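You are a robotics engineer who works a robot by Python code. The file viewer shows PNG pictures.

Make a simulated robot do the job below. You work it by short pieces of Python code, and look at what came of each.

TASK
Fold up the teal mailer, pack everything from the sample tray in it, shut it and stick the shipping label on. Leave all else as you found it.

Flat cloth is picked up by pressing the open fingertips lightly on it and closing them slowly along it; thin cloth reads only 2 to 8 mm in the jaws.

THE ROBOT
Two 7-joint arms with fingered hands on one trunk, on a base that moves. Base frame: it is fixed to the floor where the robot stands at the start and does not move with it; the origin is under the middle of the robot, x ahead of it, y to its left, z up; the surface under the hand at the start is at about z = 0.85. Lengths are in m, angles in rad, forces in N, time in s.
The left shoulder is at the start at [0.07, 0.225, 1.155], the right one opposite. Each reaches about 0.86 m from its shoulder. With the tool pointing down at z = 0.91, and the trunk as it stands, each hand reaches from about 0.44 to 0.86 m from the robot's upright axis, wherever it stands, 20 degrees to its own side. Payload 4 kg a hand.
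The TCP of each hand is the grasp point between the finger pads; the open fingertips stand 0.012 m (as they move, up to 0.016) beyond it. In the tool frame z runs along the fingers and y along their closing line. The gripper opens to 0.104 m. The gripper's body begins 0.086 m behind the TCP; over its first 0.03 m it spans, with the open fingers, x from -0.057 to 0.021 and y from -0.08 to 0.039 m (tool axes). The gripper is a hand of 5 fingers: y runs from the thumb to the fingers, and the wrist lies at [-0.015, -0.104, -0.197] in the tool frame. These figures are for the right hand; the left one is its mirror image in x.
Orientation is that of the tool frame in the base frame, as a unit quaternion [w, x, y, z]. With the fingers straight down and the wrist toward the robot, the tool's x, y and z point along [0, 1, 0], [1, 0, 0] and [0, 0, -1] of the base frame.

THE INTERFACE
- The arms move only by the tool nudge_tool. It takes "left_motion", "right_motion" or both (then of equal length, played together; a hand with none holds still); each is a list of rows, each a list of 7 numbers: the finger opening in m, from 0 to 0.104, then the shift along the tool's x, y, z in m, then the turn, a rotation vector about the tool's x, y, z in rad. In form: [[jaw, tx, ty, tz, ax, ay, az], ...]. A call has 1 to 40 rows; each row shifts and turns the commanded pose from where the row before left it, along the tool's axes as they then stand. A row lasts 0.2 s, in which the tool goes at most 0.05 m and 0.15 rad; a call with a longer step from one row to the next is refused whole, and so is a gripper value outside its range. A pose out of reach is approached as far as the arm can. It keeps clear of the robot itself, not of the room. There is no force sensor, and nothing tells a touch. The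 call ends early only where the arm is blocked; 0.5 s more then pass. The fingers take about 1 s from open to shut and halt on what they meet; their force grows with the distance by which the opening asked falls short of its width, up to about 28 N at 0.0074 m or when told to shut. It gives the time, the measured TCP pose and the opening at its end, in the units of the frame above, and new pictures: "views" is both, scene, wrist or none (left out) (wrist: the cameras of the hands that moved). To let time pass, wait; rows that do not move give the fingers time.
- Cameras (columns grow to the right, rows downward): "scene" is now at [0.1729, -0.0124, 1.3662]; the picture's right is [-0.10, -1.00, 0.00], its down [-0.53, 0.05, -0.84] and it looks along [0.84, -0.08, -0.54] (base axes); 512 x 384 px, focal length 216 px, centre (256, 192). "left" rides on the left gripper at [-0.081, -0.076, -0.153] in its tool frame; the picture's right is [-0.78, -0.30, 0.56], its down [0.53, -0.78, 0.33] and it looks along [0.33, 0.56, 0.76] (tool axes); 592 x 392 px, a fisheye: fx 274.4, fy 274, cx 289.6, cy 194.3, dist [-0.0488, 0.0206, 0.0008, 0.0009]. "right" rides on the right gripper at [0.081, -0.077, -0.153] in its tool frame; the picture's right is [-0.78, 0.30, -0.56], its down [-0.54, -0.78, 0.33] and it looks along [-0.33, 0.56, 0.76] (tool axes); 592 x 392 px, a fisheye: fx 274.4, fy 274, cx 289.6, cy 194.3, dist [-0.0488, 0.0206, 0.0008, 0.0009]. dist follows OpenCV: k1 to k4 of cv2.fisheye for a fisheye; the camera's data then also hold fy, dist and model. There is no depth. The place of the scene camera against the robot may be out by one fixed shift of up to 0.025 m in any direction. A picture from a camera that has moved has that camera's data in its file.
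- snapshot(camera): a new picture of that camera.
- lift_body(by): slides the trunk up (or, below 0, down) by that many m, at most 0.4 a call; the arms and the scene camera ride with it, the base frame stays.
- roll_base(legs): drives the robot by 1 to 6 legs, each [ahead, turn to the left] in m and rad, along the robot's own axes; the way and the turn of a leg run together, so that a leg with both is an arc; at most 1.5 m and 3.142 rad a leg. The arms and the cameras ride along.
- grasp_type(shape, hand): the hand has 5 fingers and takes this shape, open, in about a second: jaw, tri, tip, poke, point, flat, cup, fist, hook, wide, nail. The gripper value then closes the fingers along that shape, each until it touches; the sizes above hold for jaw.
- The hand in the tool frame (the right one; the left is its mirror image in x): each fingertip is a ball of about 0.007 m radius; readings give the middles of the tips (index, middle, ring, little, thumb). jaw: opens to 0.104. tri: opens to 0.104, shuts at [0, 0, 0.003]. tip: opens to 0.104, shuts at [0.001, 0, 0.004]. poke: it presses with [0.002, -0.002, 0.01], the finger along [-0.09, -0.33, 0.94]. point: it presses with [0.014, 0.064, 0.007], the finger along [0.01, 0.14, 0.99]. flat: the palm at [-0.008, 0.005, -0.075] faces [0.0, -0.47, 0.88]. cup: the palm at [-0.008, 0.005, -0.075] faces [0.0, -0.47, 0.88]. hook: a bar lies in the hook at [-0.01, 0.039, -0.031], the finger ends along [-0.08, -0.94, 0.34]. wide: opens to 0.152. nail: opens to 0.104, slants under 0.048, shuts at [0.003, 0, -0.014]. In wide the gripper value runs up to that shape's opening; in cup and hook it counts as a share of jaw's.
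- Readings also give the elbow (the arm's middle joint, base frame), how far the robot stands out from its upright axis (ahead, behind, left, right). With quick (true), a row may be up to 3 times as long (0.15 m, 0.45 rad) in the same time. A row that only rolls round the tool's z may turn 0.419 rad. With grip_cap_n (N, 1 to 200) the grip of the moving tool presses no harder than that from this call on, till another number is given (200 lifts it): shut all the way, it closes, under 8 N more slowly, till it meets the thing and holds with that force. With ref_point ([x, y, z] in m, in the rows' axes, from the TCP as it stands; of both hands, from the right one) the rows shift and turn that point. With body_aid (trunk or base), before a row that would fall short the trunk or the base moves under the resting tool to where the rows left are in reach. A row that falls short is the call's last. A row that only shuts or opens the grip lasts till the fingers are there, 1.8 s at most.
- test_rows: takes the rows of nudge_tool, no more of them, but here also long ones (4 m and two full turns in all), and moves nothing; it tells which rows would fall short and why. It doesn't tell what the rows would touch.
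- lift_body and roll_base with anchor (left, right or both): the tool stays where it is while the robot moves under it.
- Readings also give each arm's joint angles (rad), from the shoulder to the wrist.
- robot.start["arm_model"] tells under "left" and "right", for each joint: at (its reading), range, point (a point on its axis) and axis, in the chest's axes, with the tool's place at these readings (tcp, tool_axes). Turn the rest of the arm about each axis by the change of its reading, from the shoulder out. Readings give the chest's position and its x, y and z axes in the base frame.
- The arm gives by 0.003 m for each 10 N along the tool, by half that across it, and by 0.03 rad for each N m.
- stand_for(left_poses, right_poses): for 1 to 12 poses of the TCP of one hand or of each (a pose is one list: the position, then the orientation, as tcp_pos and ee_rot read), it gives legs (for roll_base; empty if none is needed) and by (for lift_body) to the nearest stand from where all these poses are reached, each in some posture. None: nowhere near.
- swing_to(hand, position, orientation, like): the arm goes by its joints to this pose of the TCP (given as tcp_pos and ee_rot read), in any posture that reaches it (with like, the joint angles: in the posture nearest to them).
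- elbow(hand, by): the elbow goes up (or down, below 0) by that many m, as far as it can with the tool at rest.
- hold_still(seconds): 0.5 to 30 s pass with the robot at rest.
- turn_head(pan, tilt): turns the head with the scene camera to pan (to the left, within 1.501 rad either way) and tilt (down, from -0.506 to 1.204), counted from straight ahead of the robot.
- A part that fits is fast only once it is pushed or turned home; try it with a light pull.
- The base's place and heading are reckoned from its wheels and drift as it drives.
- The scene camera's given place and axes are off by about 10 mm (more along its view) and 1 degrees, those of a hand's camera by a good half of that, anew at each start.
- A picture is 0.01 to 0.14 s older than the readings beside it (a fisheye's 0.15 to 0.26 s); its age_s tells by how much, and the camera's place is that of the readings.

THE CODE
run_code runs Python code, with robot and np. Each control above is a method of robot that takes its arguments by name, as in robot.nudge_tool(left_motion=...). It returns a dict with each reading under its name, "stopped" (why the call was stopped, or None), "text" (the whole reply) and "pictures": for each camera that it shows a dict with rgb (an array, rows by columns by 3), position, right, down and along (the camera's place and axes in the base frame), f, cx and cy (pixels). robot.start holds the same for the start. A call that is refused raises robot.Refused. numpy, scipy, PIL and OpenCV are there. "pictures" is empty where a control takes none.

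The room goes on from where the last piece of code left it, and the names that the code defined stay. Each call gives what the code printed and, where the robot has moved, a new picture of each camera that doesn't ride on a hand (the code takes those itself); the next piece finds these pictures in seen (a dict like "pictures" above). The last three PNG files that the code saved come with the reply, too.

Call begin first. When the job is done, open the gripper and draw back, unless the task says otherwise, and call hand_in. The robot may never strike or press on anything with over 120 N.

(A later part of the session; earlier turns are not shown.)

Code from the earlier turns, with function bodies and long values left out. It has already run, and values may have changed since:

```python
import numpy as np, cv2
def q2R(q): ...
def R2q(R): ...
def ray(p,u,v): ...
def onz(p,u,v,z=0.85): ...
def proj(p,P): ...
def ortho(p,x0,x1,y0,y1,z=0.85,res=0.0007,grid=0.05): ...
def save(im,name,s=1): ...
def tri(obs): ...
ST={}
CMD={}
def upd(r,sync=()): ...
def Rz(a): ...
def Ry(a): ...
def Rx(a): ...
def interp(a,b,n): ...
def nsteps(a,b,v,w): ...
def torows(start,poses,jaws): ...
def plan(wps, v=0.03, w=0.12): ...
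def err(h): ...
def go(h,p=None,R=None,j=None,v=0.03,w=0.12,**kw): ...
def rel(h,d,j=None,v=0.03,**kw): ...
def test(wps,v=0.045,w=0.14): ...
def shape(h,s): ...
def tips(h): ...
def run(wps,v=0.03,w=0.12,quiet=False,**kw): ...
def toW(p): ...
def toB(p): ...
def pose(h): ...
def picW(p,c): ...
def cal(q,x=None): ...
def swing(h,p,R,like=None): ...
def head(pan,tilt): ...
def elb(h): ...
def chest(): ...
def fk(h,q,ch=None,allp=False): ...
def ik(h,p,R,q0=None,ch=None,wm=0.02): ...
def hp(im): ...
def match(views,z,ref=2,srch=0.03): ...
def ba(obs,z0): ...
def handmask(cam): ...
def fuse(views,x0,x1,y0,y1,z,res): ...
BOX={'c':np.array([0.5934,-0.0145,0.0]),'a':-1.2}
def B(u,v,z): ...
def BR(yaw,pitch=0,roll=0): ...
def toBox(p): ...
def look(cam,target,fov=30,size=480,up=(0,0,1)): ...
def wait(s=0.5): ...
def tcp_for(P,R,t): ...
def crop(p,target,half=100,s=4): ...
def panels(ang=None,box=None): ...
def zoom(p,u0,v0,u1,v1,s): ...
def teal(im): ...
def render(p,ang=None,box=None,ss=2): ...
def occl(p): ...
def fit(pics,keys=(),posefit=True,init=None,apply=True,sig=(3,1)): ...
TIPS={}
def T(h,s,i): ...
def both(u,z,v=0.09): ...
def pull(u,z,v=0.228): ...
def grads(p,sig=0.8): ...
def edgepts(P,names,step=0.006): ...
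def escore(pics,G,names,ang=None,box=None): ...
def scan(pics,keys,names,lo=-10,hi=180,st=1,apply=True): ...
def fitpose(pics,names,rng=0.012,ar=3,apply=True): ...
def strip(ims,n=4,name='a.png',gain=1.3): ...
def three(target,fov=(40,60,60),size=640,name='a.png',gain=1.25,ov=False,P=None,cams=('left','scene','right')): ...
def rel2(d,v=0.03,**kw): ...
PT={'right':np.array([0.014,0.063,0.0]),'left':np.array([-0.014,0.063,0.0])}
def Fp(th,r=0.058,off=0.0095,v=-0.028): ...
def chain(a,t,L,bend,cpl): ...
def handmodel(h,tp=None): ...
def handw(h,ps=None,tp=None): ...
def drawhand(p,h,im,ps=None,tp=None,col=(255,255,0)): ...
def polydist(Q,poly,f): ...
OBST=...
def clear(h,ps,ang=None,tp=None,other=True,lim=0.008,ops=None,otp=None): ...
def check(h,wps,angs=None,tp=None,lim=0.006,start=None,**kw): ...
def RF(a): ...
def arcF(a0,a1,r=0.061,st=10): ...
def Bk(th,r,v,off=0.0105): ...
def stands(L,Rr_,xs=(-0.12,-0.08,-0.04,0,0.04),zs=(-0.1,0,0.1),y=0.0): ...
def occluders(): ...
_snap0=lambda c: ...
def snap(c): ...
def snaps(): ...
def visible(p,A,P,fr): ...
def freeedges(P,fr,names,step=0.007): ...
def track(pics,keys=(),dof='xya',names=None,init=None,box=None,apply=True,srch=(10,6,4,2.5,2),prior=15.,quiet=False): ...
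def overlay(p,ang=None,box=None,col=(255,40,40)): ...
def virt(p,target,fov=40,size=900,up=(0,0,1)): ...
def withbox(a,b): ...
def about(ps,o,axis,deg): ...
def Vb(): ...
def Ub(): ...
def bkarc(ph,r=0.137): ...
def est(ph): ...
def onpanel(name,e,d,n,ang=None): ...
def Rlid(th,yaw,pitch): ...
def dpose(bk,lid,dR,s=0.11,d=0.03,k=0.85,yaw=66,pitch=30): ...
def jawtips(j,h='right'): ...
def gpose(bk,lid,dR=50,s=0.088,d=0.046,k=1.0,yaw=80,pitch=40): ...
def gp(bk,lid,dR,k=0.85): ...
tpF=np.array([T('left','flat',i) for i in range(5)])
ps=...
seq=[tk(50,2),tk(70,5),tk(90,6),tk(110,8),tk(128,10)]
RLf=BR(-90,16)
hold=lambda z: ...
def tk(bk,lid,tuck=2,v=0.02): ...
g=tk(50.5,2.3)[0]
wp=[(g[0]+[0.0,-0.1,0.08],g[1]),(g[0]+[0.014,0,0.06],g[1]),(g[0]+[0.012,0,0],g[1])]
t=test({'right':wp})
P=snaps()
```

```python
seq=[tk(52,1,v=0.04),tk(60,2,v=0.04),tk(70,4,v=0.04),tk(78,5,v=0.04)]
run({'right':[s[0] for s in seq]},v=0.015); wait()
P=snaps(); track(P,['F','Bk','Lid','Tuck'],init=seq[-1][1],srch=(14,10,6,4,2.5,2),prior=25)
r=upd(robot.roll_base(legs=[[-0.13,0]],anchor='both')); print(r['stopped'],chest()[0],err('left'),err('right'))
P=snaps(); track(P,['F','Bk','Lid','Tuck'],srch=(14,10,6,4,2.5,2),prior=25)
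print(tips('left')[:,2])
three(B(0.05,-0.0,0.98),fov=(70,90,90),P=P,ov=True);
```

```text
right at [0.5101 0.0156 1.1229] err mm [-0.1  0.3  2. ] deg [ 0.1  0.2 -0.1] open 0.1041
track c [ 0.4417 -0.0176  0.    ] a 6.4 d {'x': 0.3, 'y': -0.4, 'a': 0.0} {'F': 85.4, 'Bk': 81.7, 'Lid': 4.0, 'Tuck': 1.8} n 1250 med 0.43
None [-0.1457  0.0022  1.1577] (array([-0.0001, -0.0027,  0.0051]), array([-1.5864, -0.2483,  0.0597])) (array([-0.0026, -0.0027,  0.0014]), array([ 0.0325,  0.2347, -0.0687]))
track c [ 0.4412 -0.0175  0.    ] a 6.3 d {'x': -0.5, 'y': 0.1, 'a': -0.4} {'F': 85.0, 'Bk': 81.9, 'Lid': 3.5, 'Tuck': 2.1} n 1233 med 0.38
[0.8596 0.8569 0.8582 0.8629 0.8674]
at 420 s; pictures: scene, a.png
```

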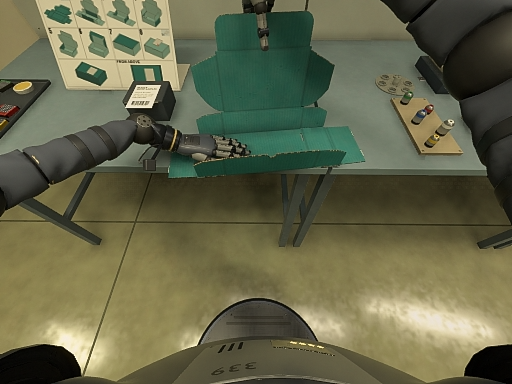

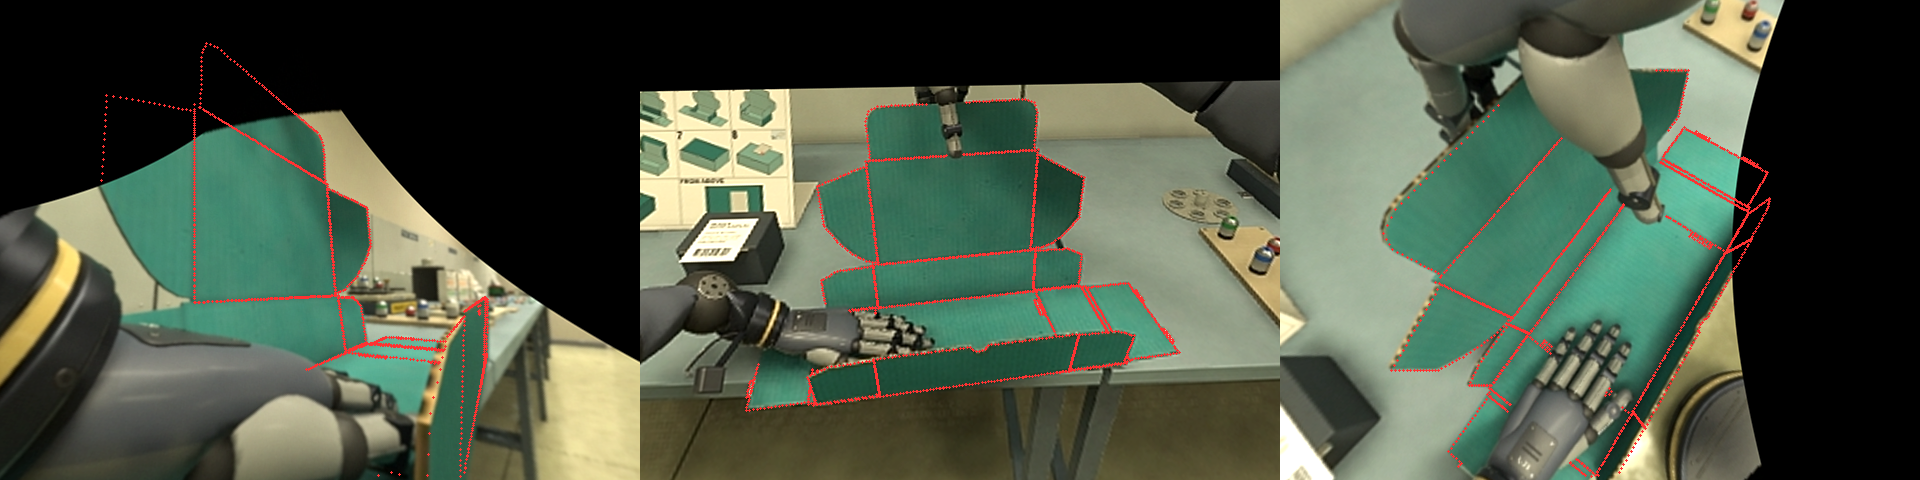

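```python
seq=[tk(90,4,v=0.04),tk(102,5,v=0.04),tk(114,5,v=0.04),tk(126,5,v=0.04)]
check('right',[s[0] for s in seq],[s[1] for s in seq],lim=0.002); t=test({'right':[s[0] for s in seq]}); print(t)
if t.startswith('every'):
    run({'right':[s[0] for s in seq]},v=0.015); wait()
    P=snaps(); track(P,['F','Bk','Lid','Tuck'],init=seq[-1][1],srch=(14,10,6,4,2.5,2),prior=25)
    three(B(0.0,-0.0,0.95),fov=(70,100,100),P=P,ov=True);
```

```text
wp 0 {'Tuck:idx2': -1, 'Tuck:idx3': -2}
 wp 1 {'Tuck:idx2': -1, 'Tuck:idx3': -2}
 wp 2 {'Tuck:idx3': -2}
 wp 3 {'Tuck:idx3': -2}
every row is in reach
right fingertips at the last pose, as now bent (base frame): [[0.381, -0.209, 1.066], [0.391, -0.222, 1.065], [0.4, -0.237, 1.069], [0.405, -0.252, 1.088], [0.285, -0.277, 1.057]]
right at [ 0.307  -0.0306  1.0643] err mm [-3.6  0.4  3.1] deg [-0.1  0.4 -0.3] open 0.101
track c [ 0.4415 -0.0182  0.    ] a 6.2 d {'x': 0.3, 'y': -0.7, 'a': -0.3} {'F': 84.5, 'Bk': 126.4, 'Lid': 6.8, 'Tuck': 1.4} n 1099 med 0.50
at 425 s; pictures: scene, a.png
```

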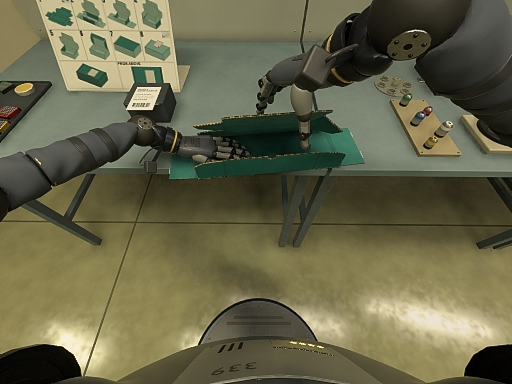

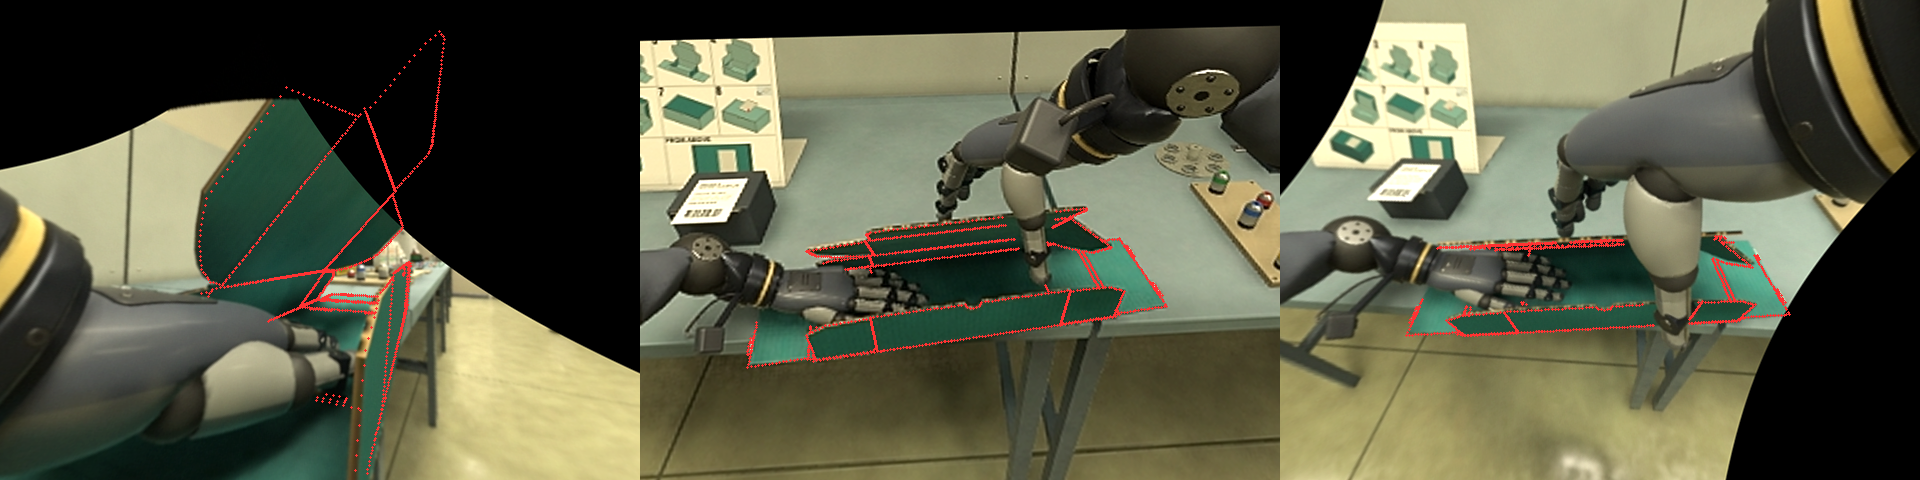

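```python
run({'right':[tk(131,6,v=0.04)[0]]},v=0.01); wait(1)
P=snaps(); track(P,['Bk','Lid'],init={'Bk':131},prior=25)
seq=[tk(118,4,v=0.04),tk(104,3,v=0.04),tk(90,1,v=0.04),tk(80,0,v=0.04)]
run({'right':[s[0] for s in seq]},v=0.015); wait(2)
P=snaps(); track(P,['F','Bk','Lid','Tuck','dR','eBL'],init={'Bk':90,'Lid':0},srch=(14,10,6,4,2.5,2),prior=25)
three(B(0.05,-0.0,0.98),fov=(70,100,100),P=P,ov=True);
```

```text
right at [ 0.2871 -0.036   1.0488] err mm [-3.6 -2.4  5.2] deg [-0.   0.3 -0.2] open 0.1011
track c [ 0.442  -0.0185  0.    ] a 6.2 d {'x': 0.5, 'y': -0.3, 'a': -0.1} {'Bk': 130.7, 'Lid': 9.1} n 1030 med 0.44
right at [0.5173 0.0132 1.1225] err mm [-2.5 -1.9  2.2] deg [-0.3  0.2 -0.1] open 0.103
track c [ 0.4416 -0.0184  0.    ] a 6.1 d {'x': -0.4, 'y': 0.1, 'a': -0.1} {'F': 84.7, 'Bk': 99.9, 'Lid': -2.7, 'Tuck': 3.1, 'dR': 32.9, 'eBL': -0.7} n 1261 med 0.39
at 433 s; pictures: scene, a.png
```

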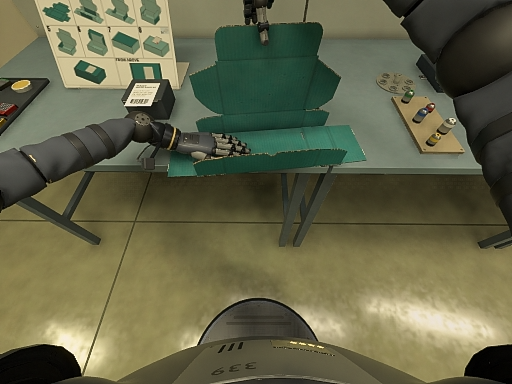

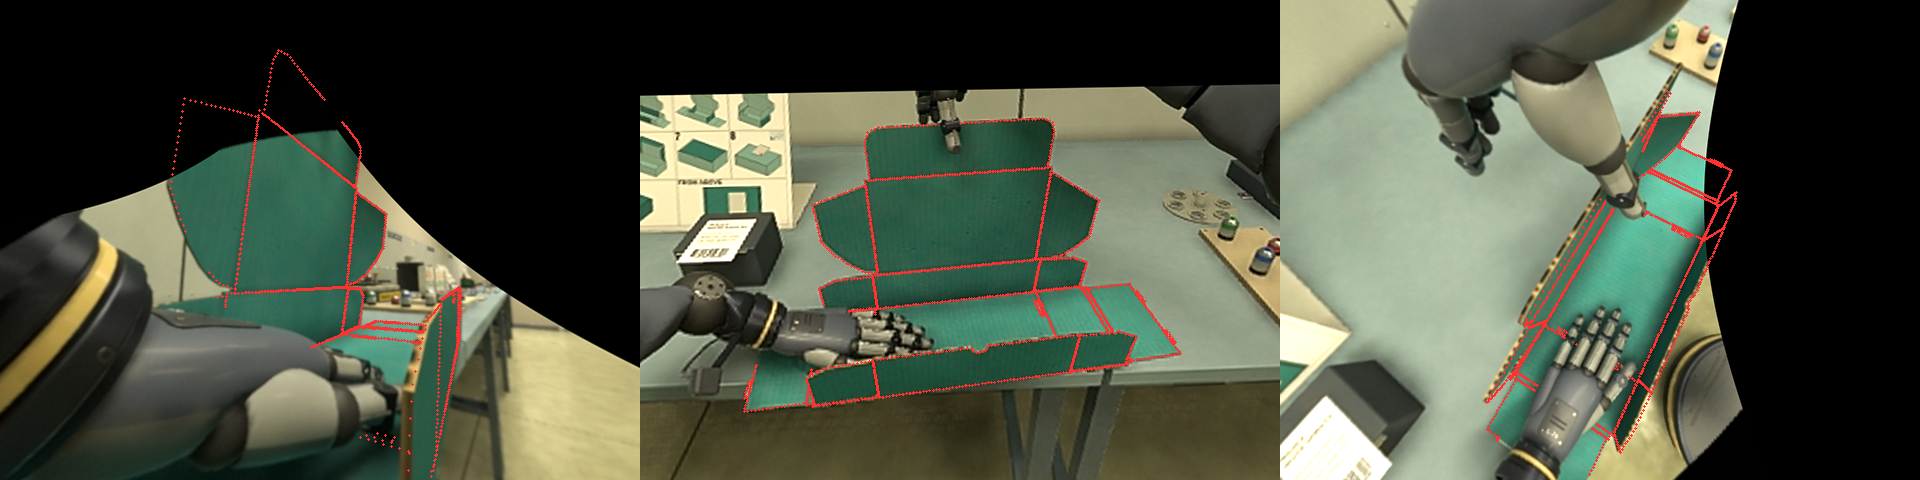

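```python
rel('right',[0,0,0.06],v=0.02,quiet=True)
go('right',[0.36,-0.26,1.15],BR(20,10),quiet=True)
for i in range(3):
    P=snaps(); track(P,['F','Bk','Lid','Tuck','dR'])
    if i<2: wait(20)
```

```text
track c [ 0.4412 -0.0189  0.    ] a 6.1 d {'x': -0.4, 'y': -0.5, 'a': 0.0} {'F': 84.9, 'Bk': 99.6, 'Lid': -1.6, 'Tuck': 2.7, 'dR': 31.3} n 1414 med 0.36
track c [ 0.4414 -0.0189  0.    ] a 6.2 d {'x': 0.2, 'y': 0.0, 'a': 0.1} {'F': 84.8, 'Bk': 99.4, 'Lid': -1.4, 'Tuck': 2.6, 'dR': 34.2} n 1435 med 0.35
track c [ 0.4415 -0.019   0.    ] a 6.2 d {'x': 0.1, 'y': -0.1, 'a': 0.1} {'F': 84.7, 'Bk': 99.3, 'Lid': -1.3, 'Tuck': 2.6, 'dR': 34.3} n 1434 med 0.36
at 477 s; pictures: scene
```

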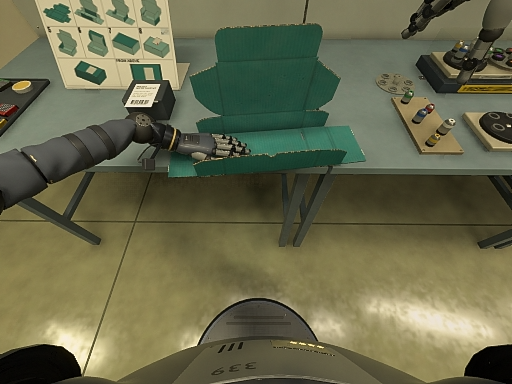

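```python
shape('right','point'); go('right',j=0.104,quiet=True); wait(); print(ST['right_fingertips'])
Rq=BR(15,38)
def dp(bk,dR,lid=-2,s=0.055,d=0.042,n=0.0075): 
    A={'Bk':bk,'Lid':lid,'dR':dR}; return (tcp_for(onpanel('dR',s,d,n,A),Rq,PT['right']),Rq),A
g=dp(99.3,34,n=0.03)
wp=[(g[0][0]+[-0.04,0,0.04],Rq),g[0]]; check('right',wp)
seq=[dp(99,34),dp(86,22),dp(78,10),dp(72,-8)]
check('right',[s[0] for s in seq],[s[1] for s in seq],start=g[0],lim=0.004); print(test({'right':wp+[s[0] for s in seq]}))
run({'right':wp},quiet=True)
for s in seq[:3]:
    run({'right':[s[0]]},v=0.01,quiet=True); wait()
    P=snaps(); track(P,['Bk','Lid','dR'],init=s[1],srch=(14,10,6,4,2.5,2),prior=25)
three(B(0.08,-0.08,0.96),fov=(70,80,90),P=P,ov=True);
```

```text
[[0.0138, 0.0627, -0.0007], [-0.0109, -0.0075, -0.0574], [-0.0255, -0.0082, -0.0623], [-0.037, -0.0101, -0.0669], [0.0173, 0.0307, -0.0271]]
 wp 0 {'dR:idx2': 4, 'dR:idx3': 0}
 wp 1 {'dR:idx3': 0}
 wp 2 {'dR:idx3': 0}
 wp 3 {'dR:idx3': 1}
every row is in reach
right fingertips at the last pose, as now bent (base frame): [[0.578, -0.413, 0.975], [0.494, -0.456, 0.977], [0.493, -0.471, 0.981], [0.492, -0.484, 0.983], [0.536, -0.418, 0.977]]
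track c [ 0.4408 -0.0184  0.    ] a 6.3 d {'x': -0.7, 'y': 0.5, 'a': 0.5} {'Bk': 99.0, 'Lid': -1.1, 'dR': 37.5} n 1168 med 0.42
track c [ 0.4426 -0.0183  0.    ] a 6.1 d {'x': 1.8, 'y': 0.1, 'a': -0.7} {'Bk': 86.1, 'Lid': -3.3, 'dR': 25.9} n 1152 med 0.42
track c [ 0.4397 -0.0188  0.    ] a 6.3 d {'x': -3.0, 'y': -0.5, 'a': 0.7} {'Bk': 75.3, 'Lid': -3.8, 'dR': 24.2} n 1120 med 0.37
at 487 s; pictures: scene, a.png
```

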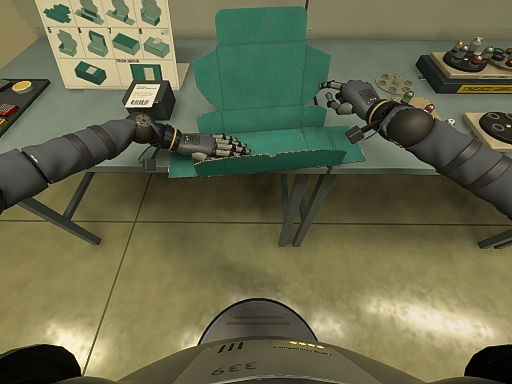

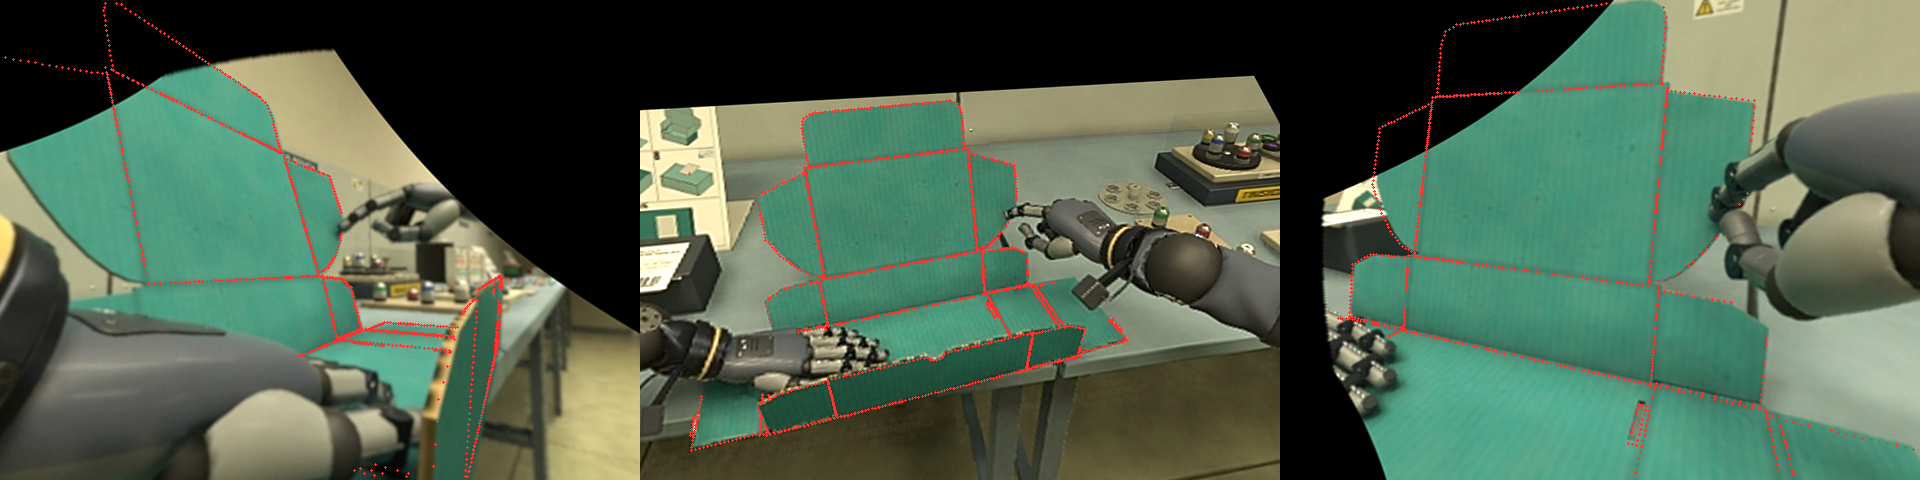

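```python
run({'right':[dp(90,30)[0],dp(99,34,n=0.03)[0]]},v=0.012,quiet=True); wait(1)
P=snaps(); track(P,['F','Bk','Lid','dR'],init={'Bk':94,'Lid':-1,'dR':32},srch=(14,10,6,4,2.5,2),prior=25)
three(B(0.08,-0.08,0.96),fov=(70,80,90),P=P,ov=True);
```

```text
track c [ 0.4422 -0.0197  0.    ] a 6.6 d {'x': 2.6, 'y': -0.8, 'a': 1.0} {'F': 84.9, 'Bk': 84.6, 'Lid': -4.5, 'dR': 27.2} n 1172 med 0.39
at 490 s; pictures: scene, a.png
```

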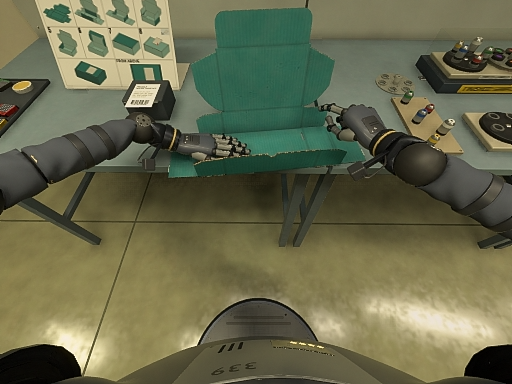

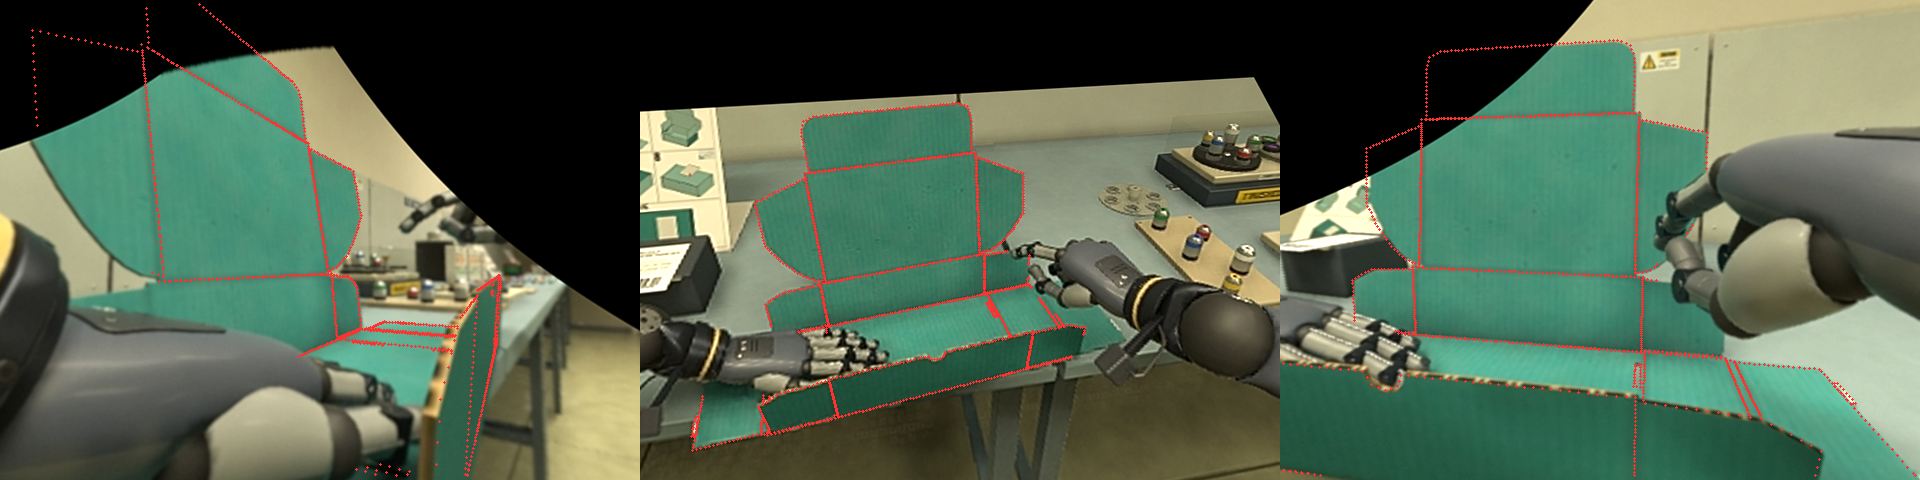

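```python
go('right',[0.36,-0.27,1.02],BR(18,45),quiet=True)
wp=[(CMD['left'][0]+[0,0,0.02],None),(CMD['left'][0]+[0.005,0.02,0.13],None)]; check('left',wp); run({'left':wp},v=0.02,quiet=True)
RLh=BR(-90,0); go('left',B(0.0,0.05,0.98),RLh,quiet=True); shape('left','jaw')
wp=[(B(0.012,-0.015,0.96),RLh,0.095),(B(0.012,-0.015,0.872),RLh,0.104)]; check('left',wp); run({'left':wp},v=0.02,quiet=True)
go('left',B(0.012,-0.015,0.853),v=0.005); print([toBox(t) for t in tips('left')])
P=snaps(); track(P,['F','Bk','Lid','dR'])
print([c for c in clear('left',pose('left'),{'F':129},other=False) if c[0] not in('base','table')])
pre=[(tcp_for(B(-0.16,-0.12,0.98),RF(90),PT['right']),RF(90)),(tcp_for(B(-0.13,-0.028,0.915),RF(90),PT['right']),RF(90))]
wp,an=arcF(78,128)
check('right',pre+wp,[{'F':85}]*2+an); print(test({'right':pre+wp}))
```

```text
wp 0 {'base:idx2': 2, 'base:idx3': -1, 'base:mid2': 2, 'base:mid3': -4, 'base:ring2': 1, 'base:ring3': -2, 'base:lit3': 3, 'table:idx2': 4, 'table:idx3': 1, 'table:mid2': 4, 'table:mid3': -2, 'table:ring2': 3, 'table:ring3': 0, 'table:lit3': 5}
left at [ 0.4539 -0.0345  0.8629] err mm [-2.  -1.3  9.9] deg [-1.7 -0.3 -0.3] open 0.1008
[array([ 0.0035, -0.0746,  0.8612]), array([ 0.0208, -0.0748,  0.8607]), array([ 0.0371, -0.0756,  0.8654]), array([ 0.0508, -0.0697,  0.8814]), array([0.0109, 0.0438, 0.8605])]
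track c [ 0.4414 -0.0182  0.    ] a 6.0 d {'x': -0.8, 'y': 1.5, 'a': -2.1} {'F': 87.2, 'Bk': 88.4, 'Lid': -11.1, 'dR': 26.4} n 1102 med 0.47
[]
 wp 3 {'F:idx3': 1}
 wp 4 {'F:idx3': 1}
 wp 5 {'F:idx3': 1}
 wp 6 {'F:idx3': 1}
 wp 7 {'F:idx3': 1}
right hand would fall short: row 1, 2 (row 1: joint 4 at its end (1 is at the shoulder); short by 0.05 m and 0.017 rad; another posture of the arm reaches the last pose; with body_aid the robot looks for a place from which the rows are in reach)
right fingertips at the last pose, as now bent (base frame): [[0.415, -0.278, 0.908], [0.336, -0.324, 0.895], [0.334, -0.34, 0.897], [0.334, -0.353, 0.899], [0.375, -0.285, 0.903]]
at 500 s; pictures: scene
```

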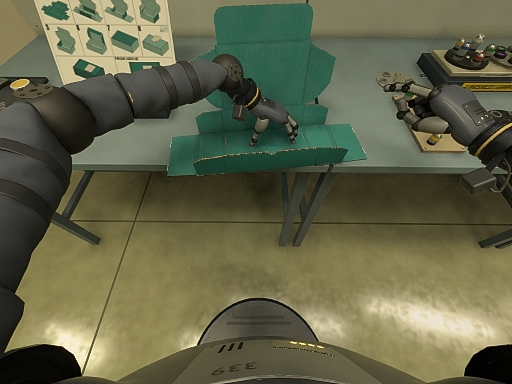

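```python
pre=[(tcp_for(B(-0.11,-0.26,0.97),RF(90),PT['right']),RF(90)),(tcp_for(B(-0.125,-0.22,0.915),RF(90),PT['right']),RF(90)),(tcp_for(B(-0.12,-0.028,0.912),RF(90),PT['right']),RF(90))]
check('right',pre); t=test({'right':pre+wp}); print(t)
if t.startswith('every'):
    run({'right':pre},v=0.025); run({'right':arcF(78,129)[0]},v=0.012); wait()
    P=snaps(); track(P,['F'],init={'F':125})
```

```text
every row is in reach
right fingertips at the last pose, as now bent (base frame): [[0.415, -0.278, 0.908], [0.336, -0.324, 0.895], [0.334, -0.34, 0.897], [0.334, -0.353, 0.899], [0.375, -0.285, 0.903]]
right at [ 0.289  -0.0898  0.8683] err mm [-3.1 -1.4  3.1] deg [-0.2  0.2  0.1] open 0.0962
right at [ 0.361  -0.0823  0.8609] err mm [-2.7 -1.4  2.3] deg [0.1 0.2 0.1] open 0.0
track c [ 0.4598 -0.0178  0.    ] a 10.8 d {'x': 18.4, 'y': 0.3, 'a': 16.1} {'F': 105.7} n 852 med 0.49
at 507 s; pictures: scene
```

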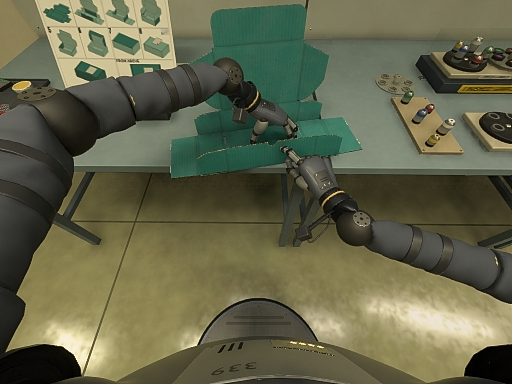

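```python
rel('right',[-0.05,-0.005,0.0],v=0.015,quiet=True)
run({'right':[(CMD['right'][0]+[0,-0.1,0.0],None),(CMD['right'][0]+[0.0,-0.2,0.02],None),(CMD['right'][0]+[0.06,-0.22,0.12],None)]},quiet=True)
rel('left',[0,0,0.03],v=0.01,quiet=True); rel('left',[0,0.0,0.09],quiet=True); go('left',[0.40,0.16,1.02],BR(-45,0),quiet=True)
P=snaps(); track(P,['F','Bk','Lid','dR'],init={'F':87,'Lid':-4,'Bk':85},srch=(14,10,6,4,2.5,2),prior=25)
three(B(0.0,0.0,0.9),fov=(70,100,100),P=P,ov=True);
S=P['scene']; save(ortho(S,0.25,1.0,-0.55,0.5,z=0.85,res=0.001),'b.png')
```

```text
track c [ 0.467  -0.0159  0.    ] a 12.5 d {'x': 7.2, 'y': 1.9, 'a': 5.4} {'F': 84.8, 'Bk': 89.6, 'Lid': -8.3, 'dR': 23.6} n 1438 med 0.40
at 517 s; pictures: scene, a.png, b.png
```

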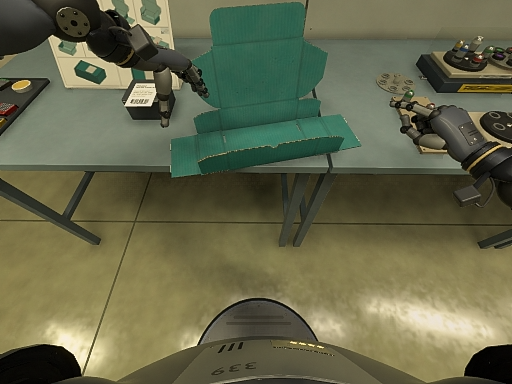

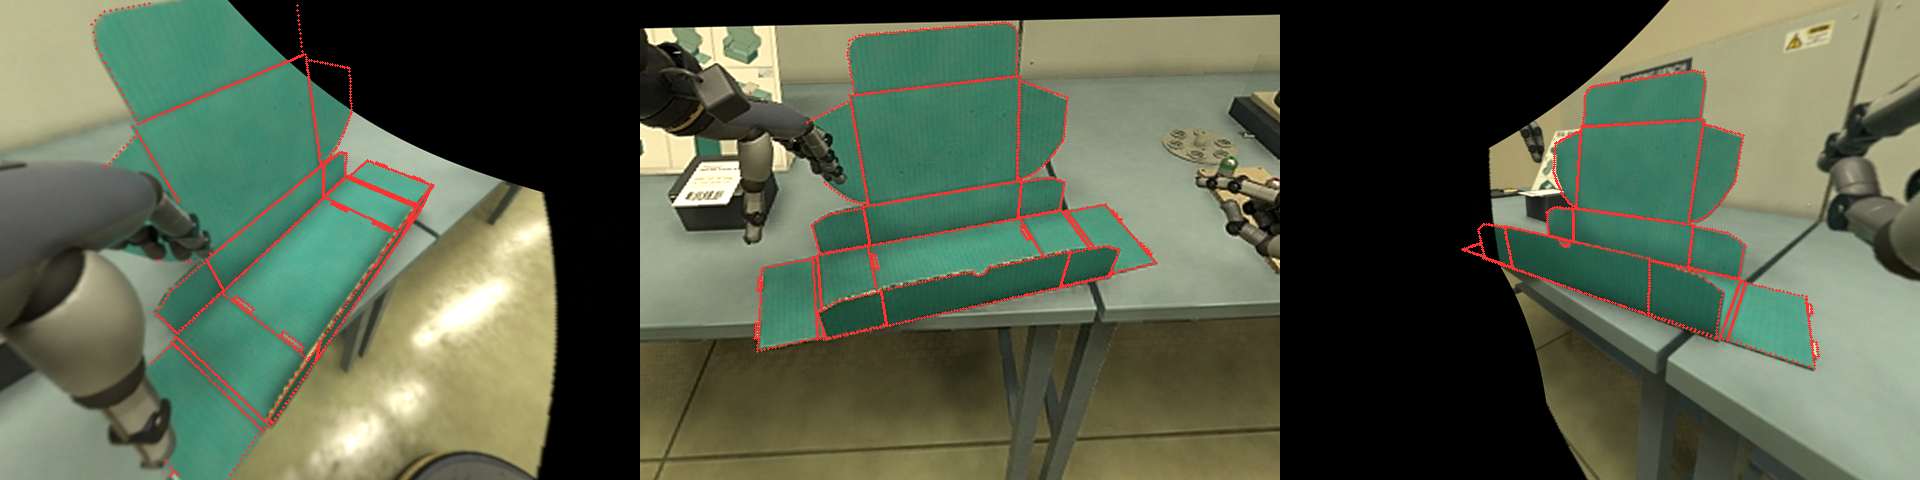

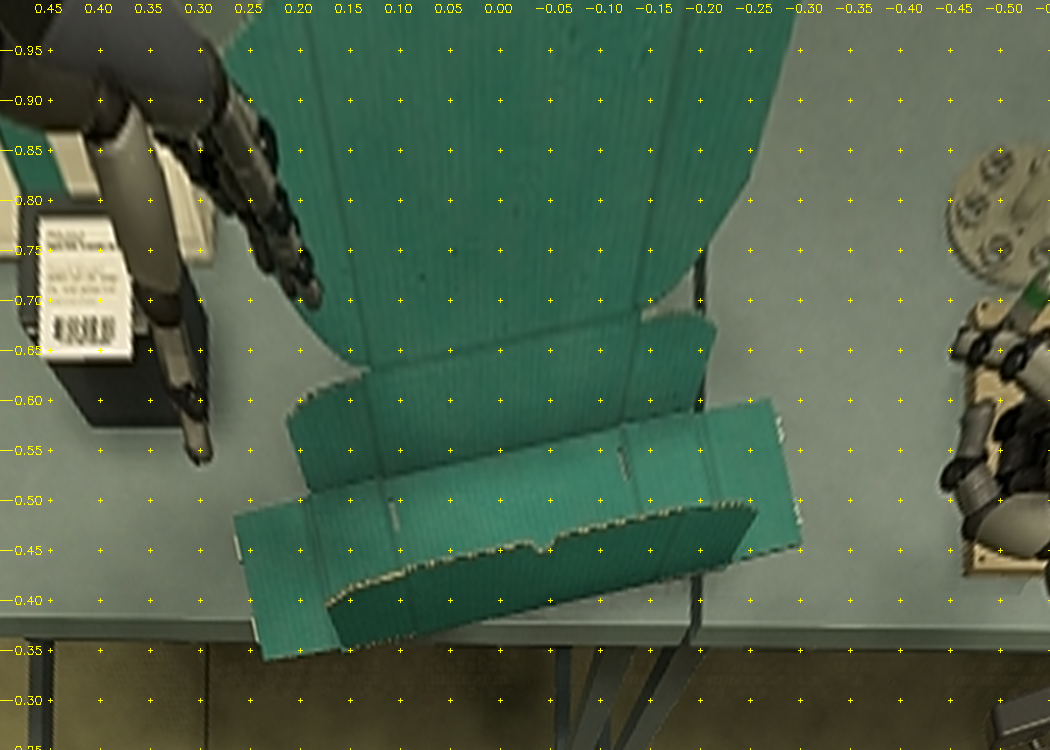

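```python
go('right',[0.33,-0.22,1.0],BR(0,10),quiet=True); shape('right','jaw')
go('left',[0.36,0.27,1.03],BR(-50,5),quiet=True)
Rp_=BR(0,4)
wp=[(B(-0.088,-0.02+0.0,0.975),Rp_,0.045),(B(-0.084,-0.022,0.906),Rp_)]
check('right',wp,tp=jawtips(0.045)); run({'right':wp},v=0.025)
go('right',j=0.0,grip_cap_n=20); wait()
P=snaps(); track(P,['F'])
def carry(h,c,a,dz=0,v=0.01):
    Q=Rz(a-BOX['a']); p=np.array([c[0],c[1],0])+Q@(CMD[h][0]-BOX['c'])+[0,0,dz]; go(h,p,Q@CMD[h][1],v=v,w=0.05); BOX['c']=np.array([c[0],c[1],0.]); BOX['a']=a
carry('right',[0.475,-0.025],0.0); wait()
P=snaps(); track(P,['F','Bk','Lid'],srch=(14,10,6,4,2.5,2),prior=25)
three(B(0.0,0.0,0.9),fov=(70,100,100),P=P,ov=True);
```

```text
right at [ 0.3869 -0.0575  0.9088] err mm [-2.7 -2.   2.8] deg [-0.   0.  -0.3] open 0.0536
right at [ 0.3867 -0.0572  0.9078] err mm [-3.  -1.7  1.8] deg [-0.1  0.1 -0.1] open 0.0
track c [ 0.4698 -0.0218  0.    ] a 8.2 d {'x': 2.9, 'y': -5.9, 'a': -14.1} {'F': 79.2} n 1072 med 0.36
right at [ 0.3873 -0.0479  0.908 ] err mm [-3.6 -1.   2. ] deg [-0.1  0.  -0.1] open 0.0
track c [ 0.4753 -0.0224  0.    ] a 0.7 d {'x': 0.3, 'y': 2.6, 'a': 2.2} {'F': 79.2, 'Bk': 89.6, 'Lid': -5.9} n 1035 med 0.36
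at 530 s; pictures: scene, a.png
```

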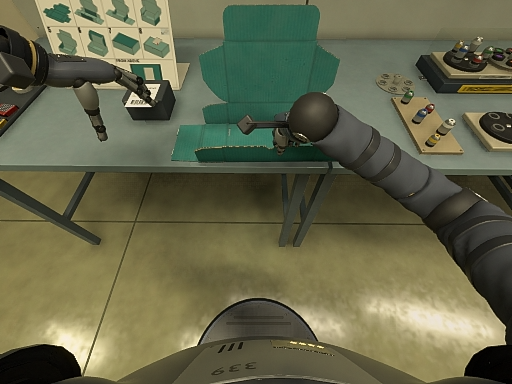

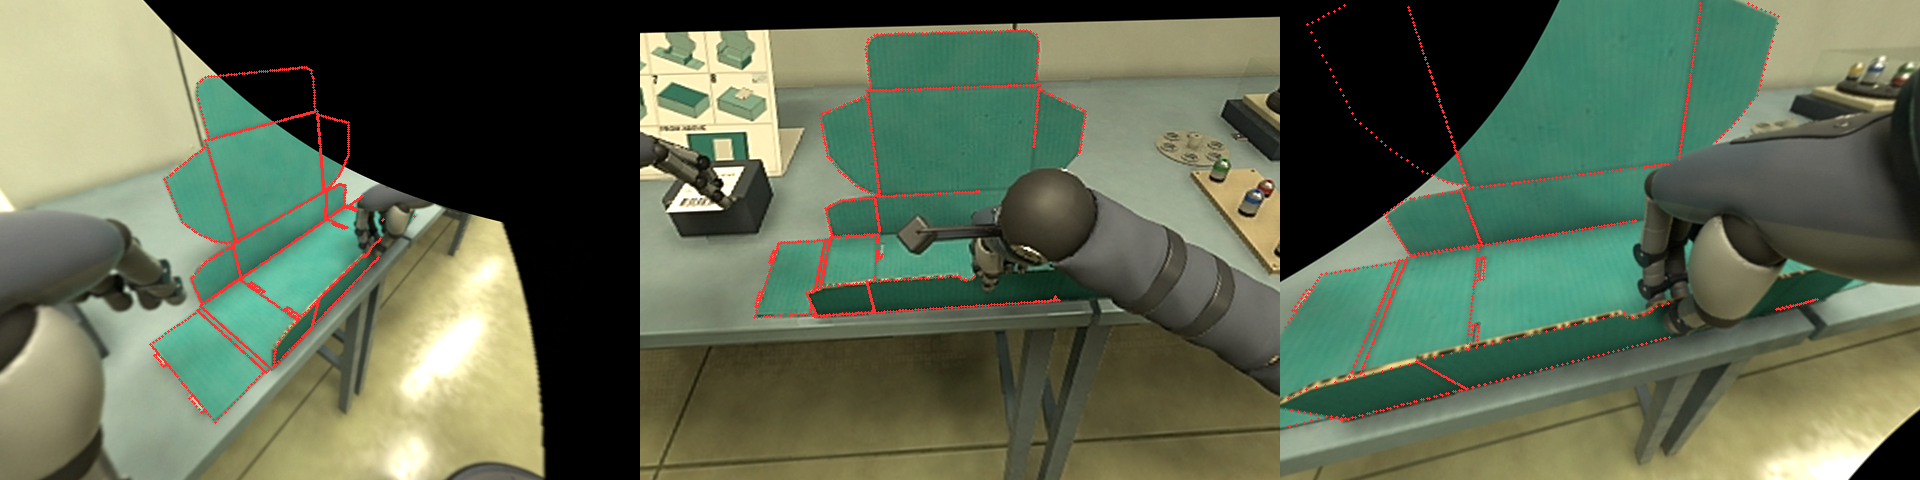

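```python
c0=(CMD['right'][0]+err('right')[0]*[1,0,0]*0+[0,0,-0.004],CMD['right'][1].copy()); hinge=B(-0.079,0,0.852); vb=Vb()
seq=[about(c0,hinge,vb,a) for a in (0,12,24,36,48)]
check('right',seq,[{'F':79+a} for a in (0,12,24,36,48)],lim=-0.004); t=test({'right':seq}); print(t)
if t.startswith('every'):
    run({'right':seq[:3]},v=0.008,w=0.06); wait(); P=snaps(); track(P,['F'],init={'F':102})
    run({'right':seq[3:]},v=0.008,w=0.06); wait(); P=snaps(); track(P,['F'],init={'F':124})
    three(B(-0.04,0.0,0.9),fov=(70,70,100),P=P,ov=True);
```

```text
wp 0 {'F:th3': -8}
 wp 1 {'F:th3': -8}
 wp 2 {'F:th3': -8}
 wp 3 {'F:th3': -8}
 wp 4 {'F:th3': -8}
every row is in reach
right fingertips at the last pose, as now bent (base frame): [[0.452, -0.27, 0.886], [0.451, -0.289, 0.885], [0.451, -0.306, 0.888], [0.456, -0.322, 0.897], [0.444, -0.276, 0.895]]
right at [ 0.4075 -0.0469  0.9082] err mm [-4.2 -0.2  8.2] deg [ 0.6 -0.1  0.4] open 0.0
track c [ 0.4742 -0.0225  0.    ] a 0.5 d {'x': -1.1, 'y': -0.0, 'a': -0.5} {'F': 100.7} n 990 med 0.35
right at [ 0.4281 -0.0454  0.8994] err mm [-1.8  1.   9.7] deg [ 0.5 -0.1  0.2] open 0.0
track c [ 0.4734 -0.0229  0.    ] a 0.6 d {'x': -0.8, 'y': -0.5, 'a': 0.2} {'F': 126.4} n 915 med 0.35
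at 535 s; pictures: scene, a.png
```

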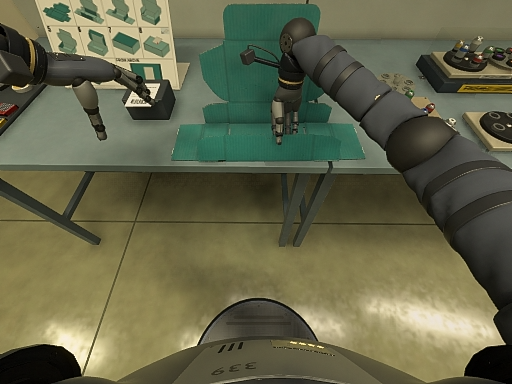

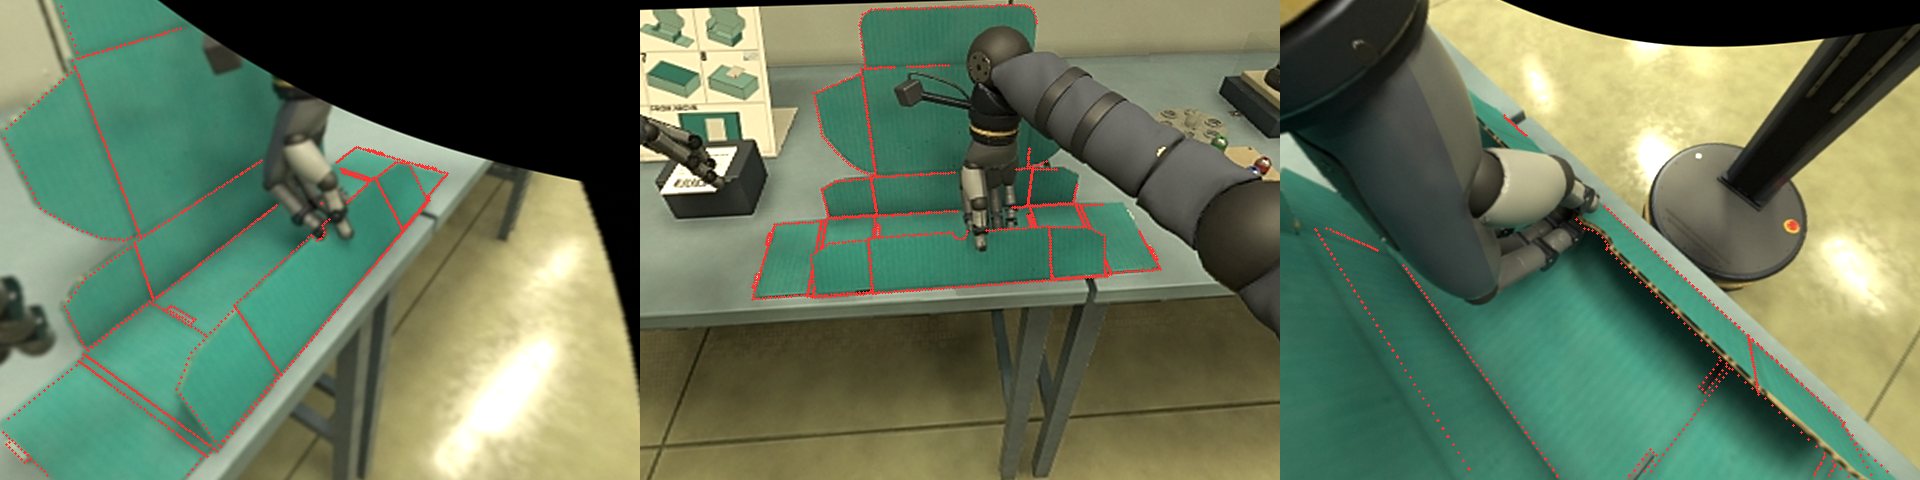

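```python
run({'right':[about(c0,hinge,vb,52)]},v=0.008,w=0.06); wait(1); P=snaps(); track(P,['F'],init={'F':130})
c1=(c0[0]+[0,0,0.004],c0[1])
run({'right':[about(c0,hinge,vb,40),about(c0,hinge,vb,26),about(c1,hinge,vb,12)]},v=0.008,w=0.06)
go('right',j=0.04); wait(1); P=snaps(); track(P,['F','Bk','Lid','dR'],init={'F':92})
```

```text
right at [ 0.4305 -0.0459  0.8959] err mm [-2.   0.5  8.6] deg [ 0.5 -0.2  0.2] open 0.0
track c [ 0.4732 -0.0225  0.    ] a 0.5 d {'x': -0.3, 'y': 0.5, 'a': -0.3} {'F': 129.7} n 914 med 0.35
right at [ 0.3972 -0.0484  0.9108] err mm [-5.  -1.6  4.8] deg [ 0.4  0.1 -0.2] open 0.0
right at [ 0.3975 -0.048   0.911 ] err mm [-4.7 -1.3  5. ] deg [ 0.4  0.  -0.3] open 0.0377
track c [ 0.4731 -0.027   0.    ] a -1.5 d {'x': -0.1, 'y': -4.6, 'a': -6.6} {'F': 93.0, 'Bk': 88.6, 'Lid': -4.2, 'dR': 20.8} n 1019 med 0.35
at 542 s; pictures: scene
```

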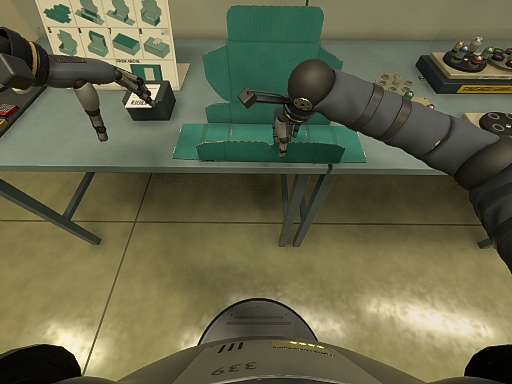

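```python
lib11=r'''
def sync(h):
    e=err(h); CMD[h]=(CMD[h][0]+e[0],CMD[h][1] if np.abs(e[1]).max()<0.6 else pose(h)[1])
def tipsof(h,t): 
    t=np.array(t,float).copy()
    if h=='left': t[:,0]*=-1
    return t
def mincl(h,HM,ps,PF,skip=(),Q2=None):
    Pm,r,nm=HM; Q=ps[0]+Pm@ps[1].T; P,fr=PF; best=1; who=None
    for k in P:
        if k.startswith(('slot','tab')): continue
        d=polydist(Q,P[k],fr[k])-r
        for a,b in skip:
            if a==k or a=='*': d[nm==b]=1
        i=d.argmin()
        if d[i]<best: best=d[i]; who=k+':'+nm[i]
    for k,(lo,hi) in OBST.items():
        d=np.linalg.norm(np.maximum(np.maximum(np.array(lo)-Q,Q-np.array(hi)),0),axis=1)-r-(0.01 if k!='table' else 0)
        for a,b in skip:
            if a==k or a=='*': d[nm==b]=1
        i=d.argmin()
        if d[i]<best: best=d[i]; who=k+':'+nm[i]
    if Q2 is not None:
        d=(np.linalg.norm(Q[::2,None]-Q2[0][::2],axis=2)-Q2[1][::2]).min(1)-r[::2]-0.025
        if d.min()<best: best=d.min(); who='OTHER:'+nm[::2][d.argmin()]
    return best,who
def reach_ok(h,ps):
    cp,cR=chest(); s=cp+cR@np.array([0.07,0.225 if h=='left' else -0.225,0]); w=ps[0]+ps[1]@np.array([0.015 if h=='left' else -0.015,-0.104,-0.197])
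    return 0.275<np.linalg.norm(w-s)<0.625
def orient(h,pts,angs,tp,t,yaws,pitches,rolls=(0,),skip=(),cap=0.012,other=True,pref=None):
    HM=handmodel(h,tp); o='left' if h=='right' else 'right'; Q2=handw(o,CMD[o])[:2] if other else None
    C=np.array([(y,p,r) for y in yaws for p in pitches for r in rolls],float); Rs=[BR(*c) for c in C]; S=[];W=[]
    for p,A in zip(pts,angs):
        PF=panels(A); s=[];w=[]
        for R in Rs:
            ps=(tcp_for(p,R,t),R)
            m,who=mincl(h,HM,ps,PF,skip,Q2) if reach_ok(h,ps) else (-0.05,'reach')
            s.append(m);w.append(who)
        S.append(np.array(s));W.append(w)
    D=((C[:,None]-C[None])**2).sum(2)*0.01; cost=lambda s:(np.maximum(0,cap-s)*1e3)**2+(0 if pref is None else 0.002*((C-np.array(pref))**2).sum(1))
    acc=cost(S[0]); back=[]
    for s in S[1:]:
        M=acc[:,None]+D; back.append(M.argmin(0)); acc=M.min(0)+cost(s)
    i=acc.argmin(); path=[i]
    for b in back[::-1]: i=b[i]; path.append(i)
    path=path[::-1]
    print([(tuple(int(x) for x in C[i]),round(S[k][i]*1e3),W[k][i]) for k,i in enumerate(path)])
    return [(tcp_for(p,Rs[i],t),Rs[i]) for p,i in zip(pts,path)]
'''
open('lib11.py','w').write(lib11); exec(lib11)
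rel('right',[0,0,0.07],v=0.02,quiet=True); go('right',[0.33,-0.27,1.03],BR(30,15),quiet=True); sync('right')
go('left',[0.30,0.20,1.03],BR(-10,0),quiet=True)
r=upd(robot.roll_base(legs=[[0.10,0]]),('left','right')); print(r['stopped'],chest()[0])
shape('right','poke'); S=head(0,0.9)
P=snaps(); track(P,['F','Bk','Lid','dR'])
Rl=BR(0,-8)
wp=[(B(-0.076,0.045,0.975),Rl,0.045),(B(-0.078,0.045,0.906),Rl)]
check('left',wp,tp=jawtips(0.045,'left')); run({'left':wp},v=0.025)
go('left',j=0.0,grip_cap_n=20); rel('left',[0,0,-0.003],v=0.003); wait()
P=snaps(); track(P,['F','Bk','Lid','dR']); print(ST['right_fingertips'])
```

```text
None [-0.0458  0.003   1.155 ]
track c [ 0.4745 -0.0271  0.    ] a -1.5 d {'x': 1.4, 'y': -0.1, 'a': 0.1} {'F': 92.3, 'Bk': 89.5, 'Lid': -5.0, 'dR': 28.3} n 1472 med 0.33
left at [0.3991 0.0189 0.9047] err mm [ 1.5 -1.  -1.3] deg [-0.2  0.2 -0.2] open 0.0447
left at [0.3988 0.0187 0.9049] err mm [ 1.2 -1.1 -1.1] deg [-0.2  0.1 -0.2] open 0.0003
left at [0.398  0.0191 0.9048] err mm [ 0.3 -0.8  1.8] deg [-0.2 -0.1 -0.4] open 0.0003
track c [ 0.4787 -0.0173  0.    ] a 5.4 d {'x': 4.2, 'y': 9.8, 'a': 22.7} {'F': 91.0, 'Bk': 89.5, 'Lid': -5.1, 'dR': 27.1} n 1025 med 0.34
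[[0.0023, 0.0009, 0.0031], [-0.0089, -0.0033, -0.046], [-0.025, -0.007, -0.0557], [-0.0368, -0.0083, -0.0603], [0.0061, -0.0028, -0.0407]]
at 558 s; pictures: scene
```

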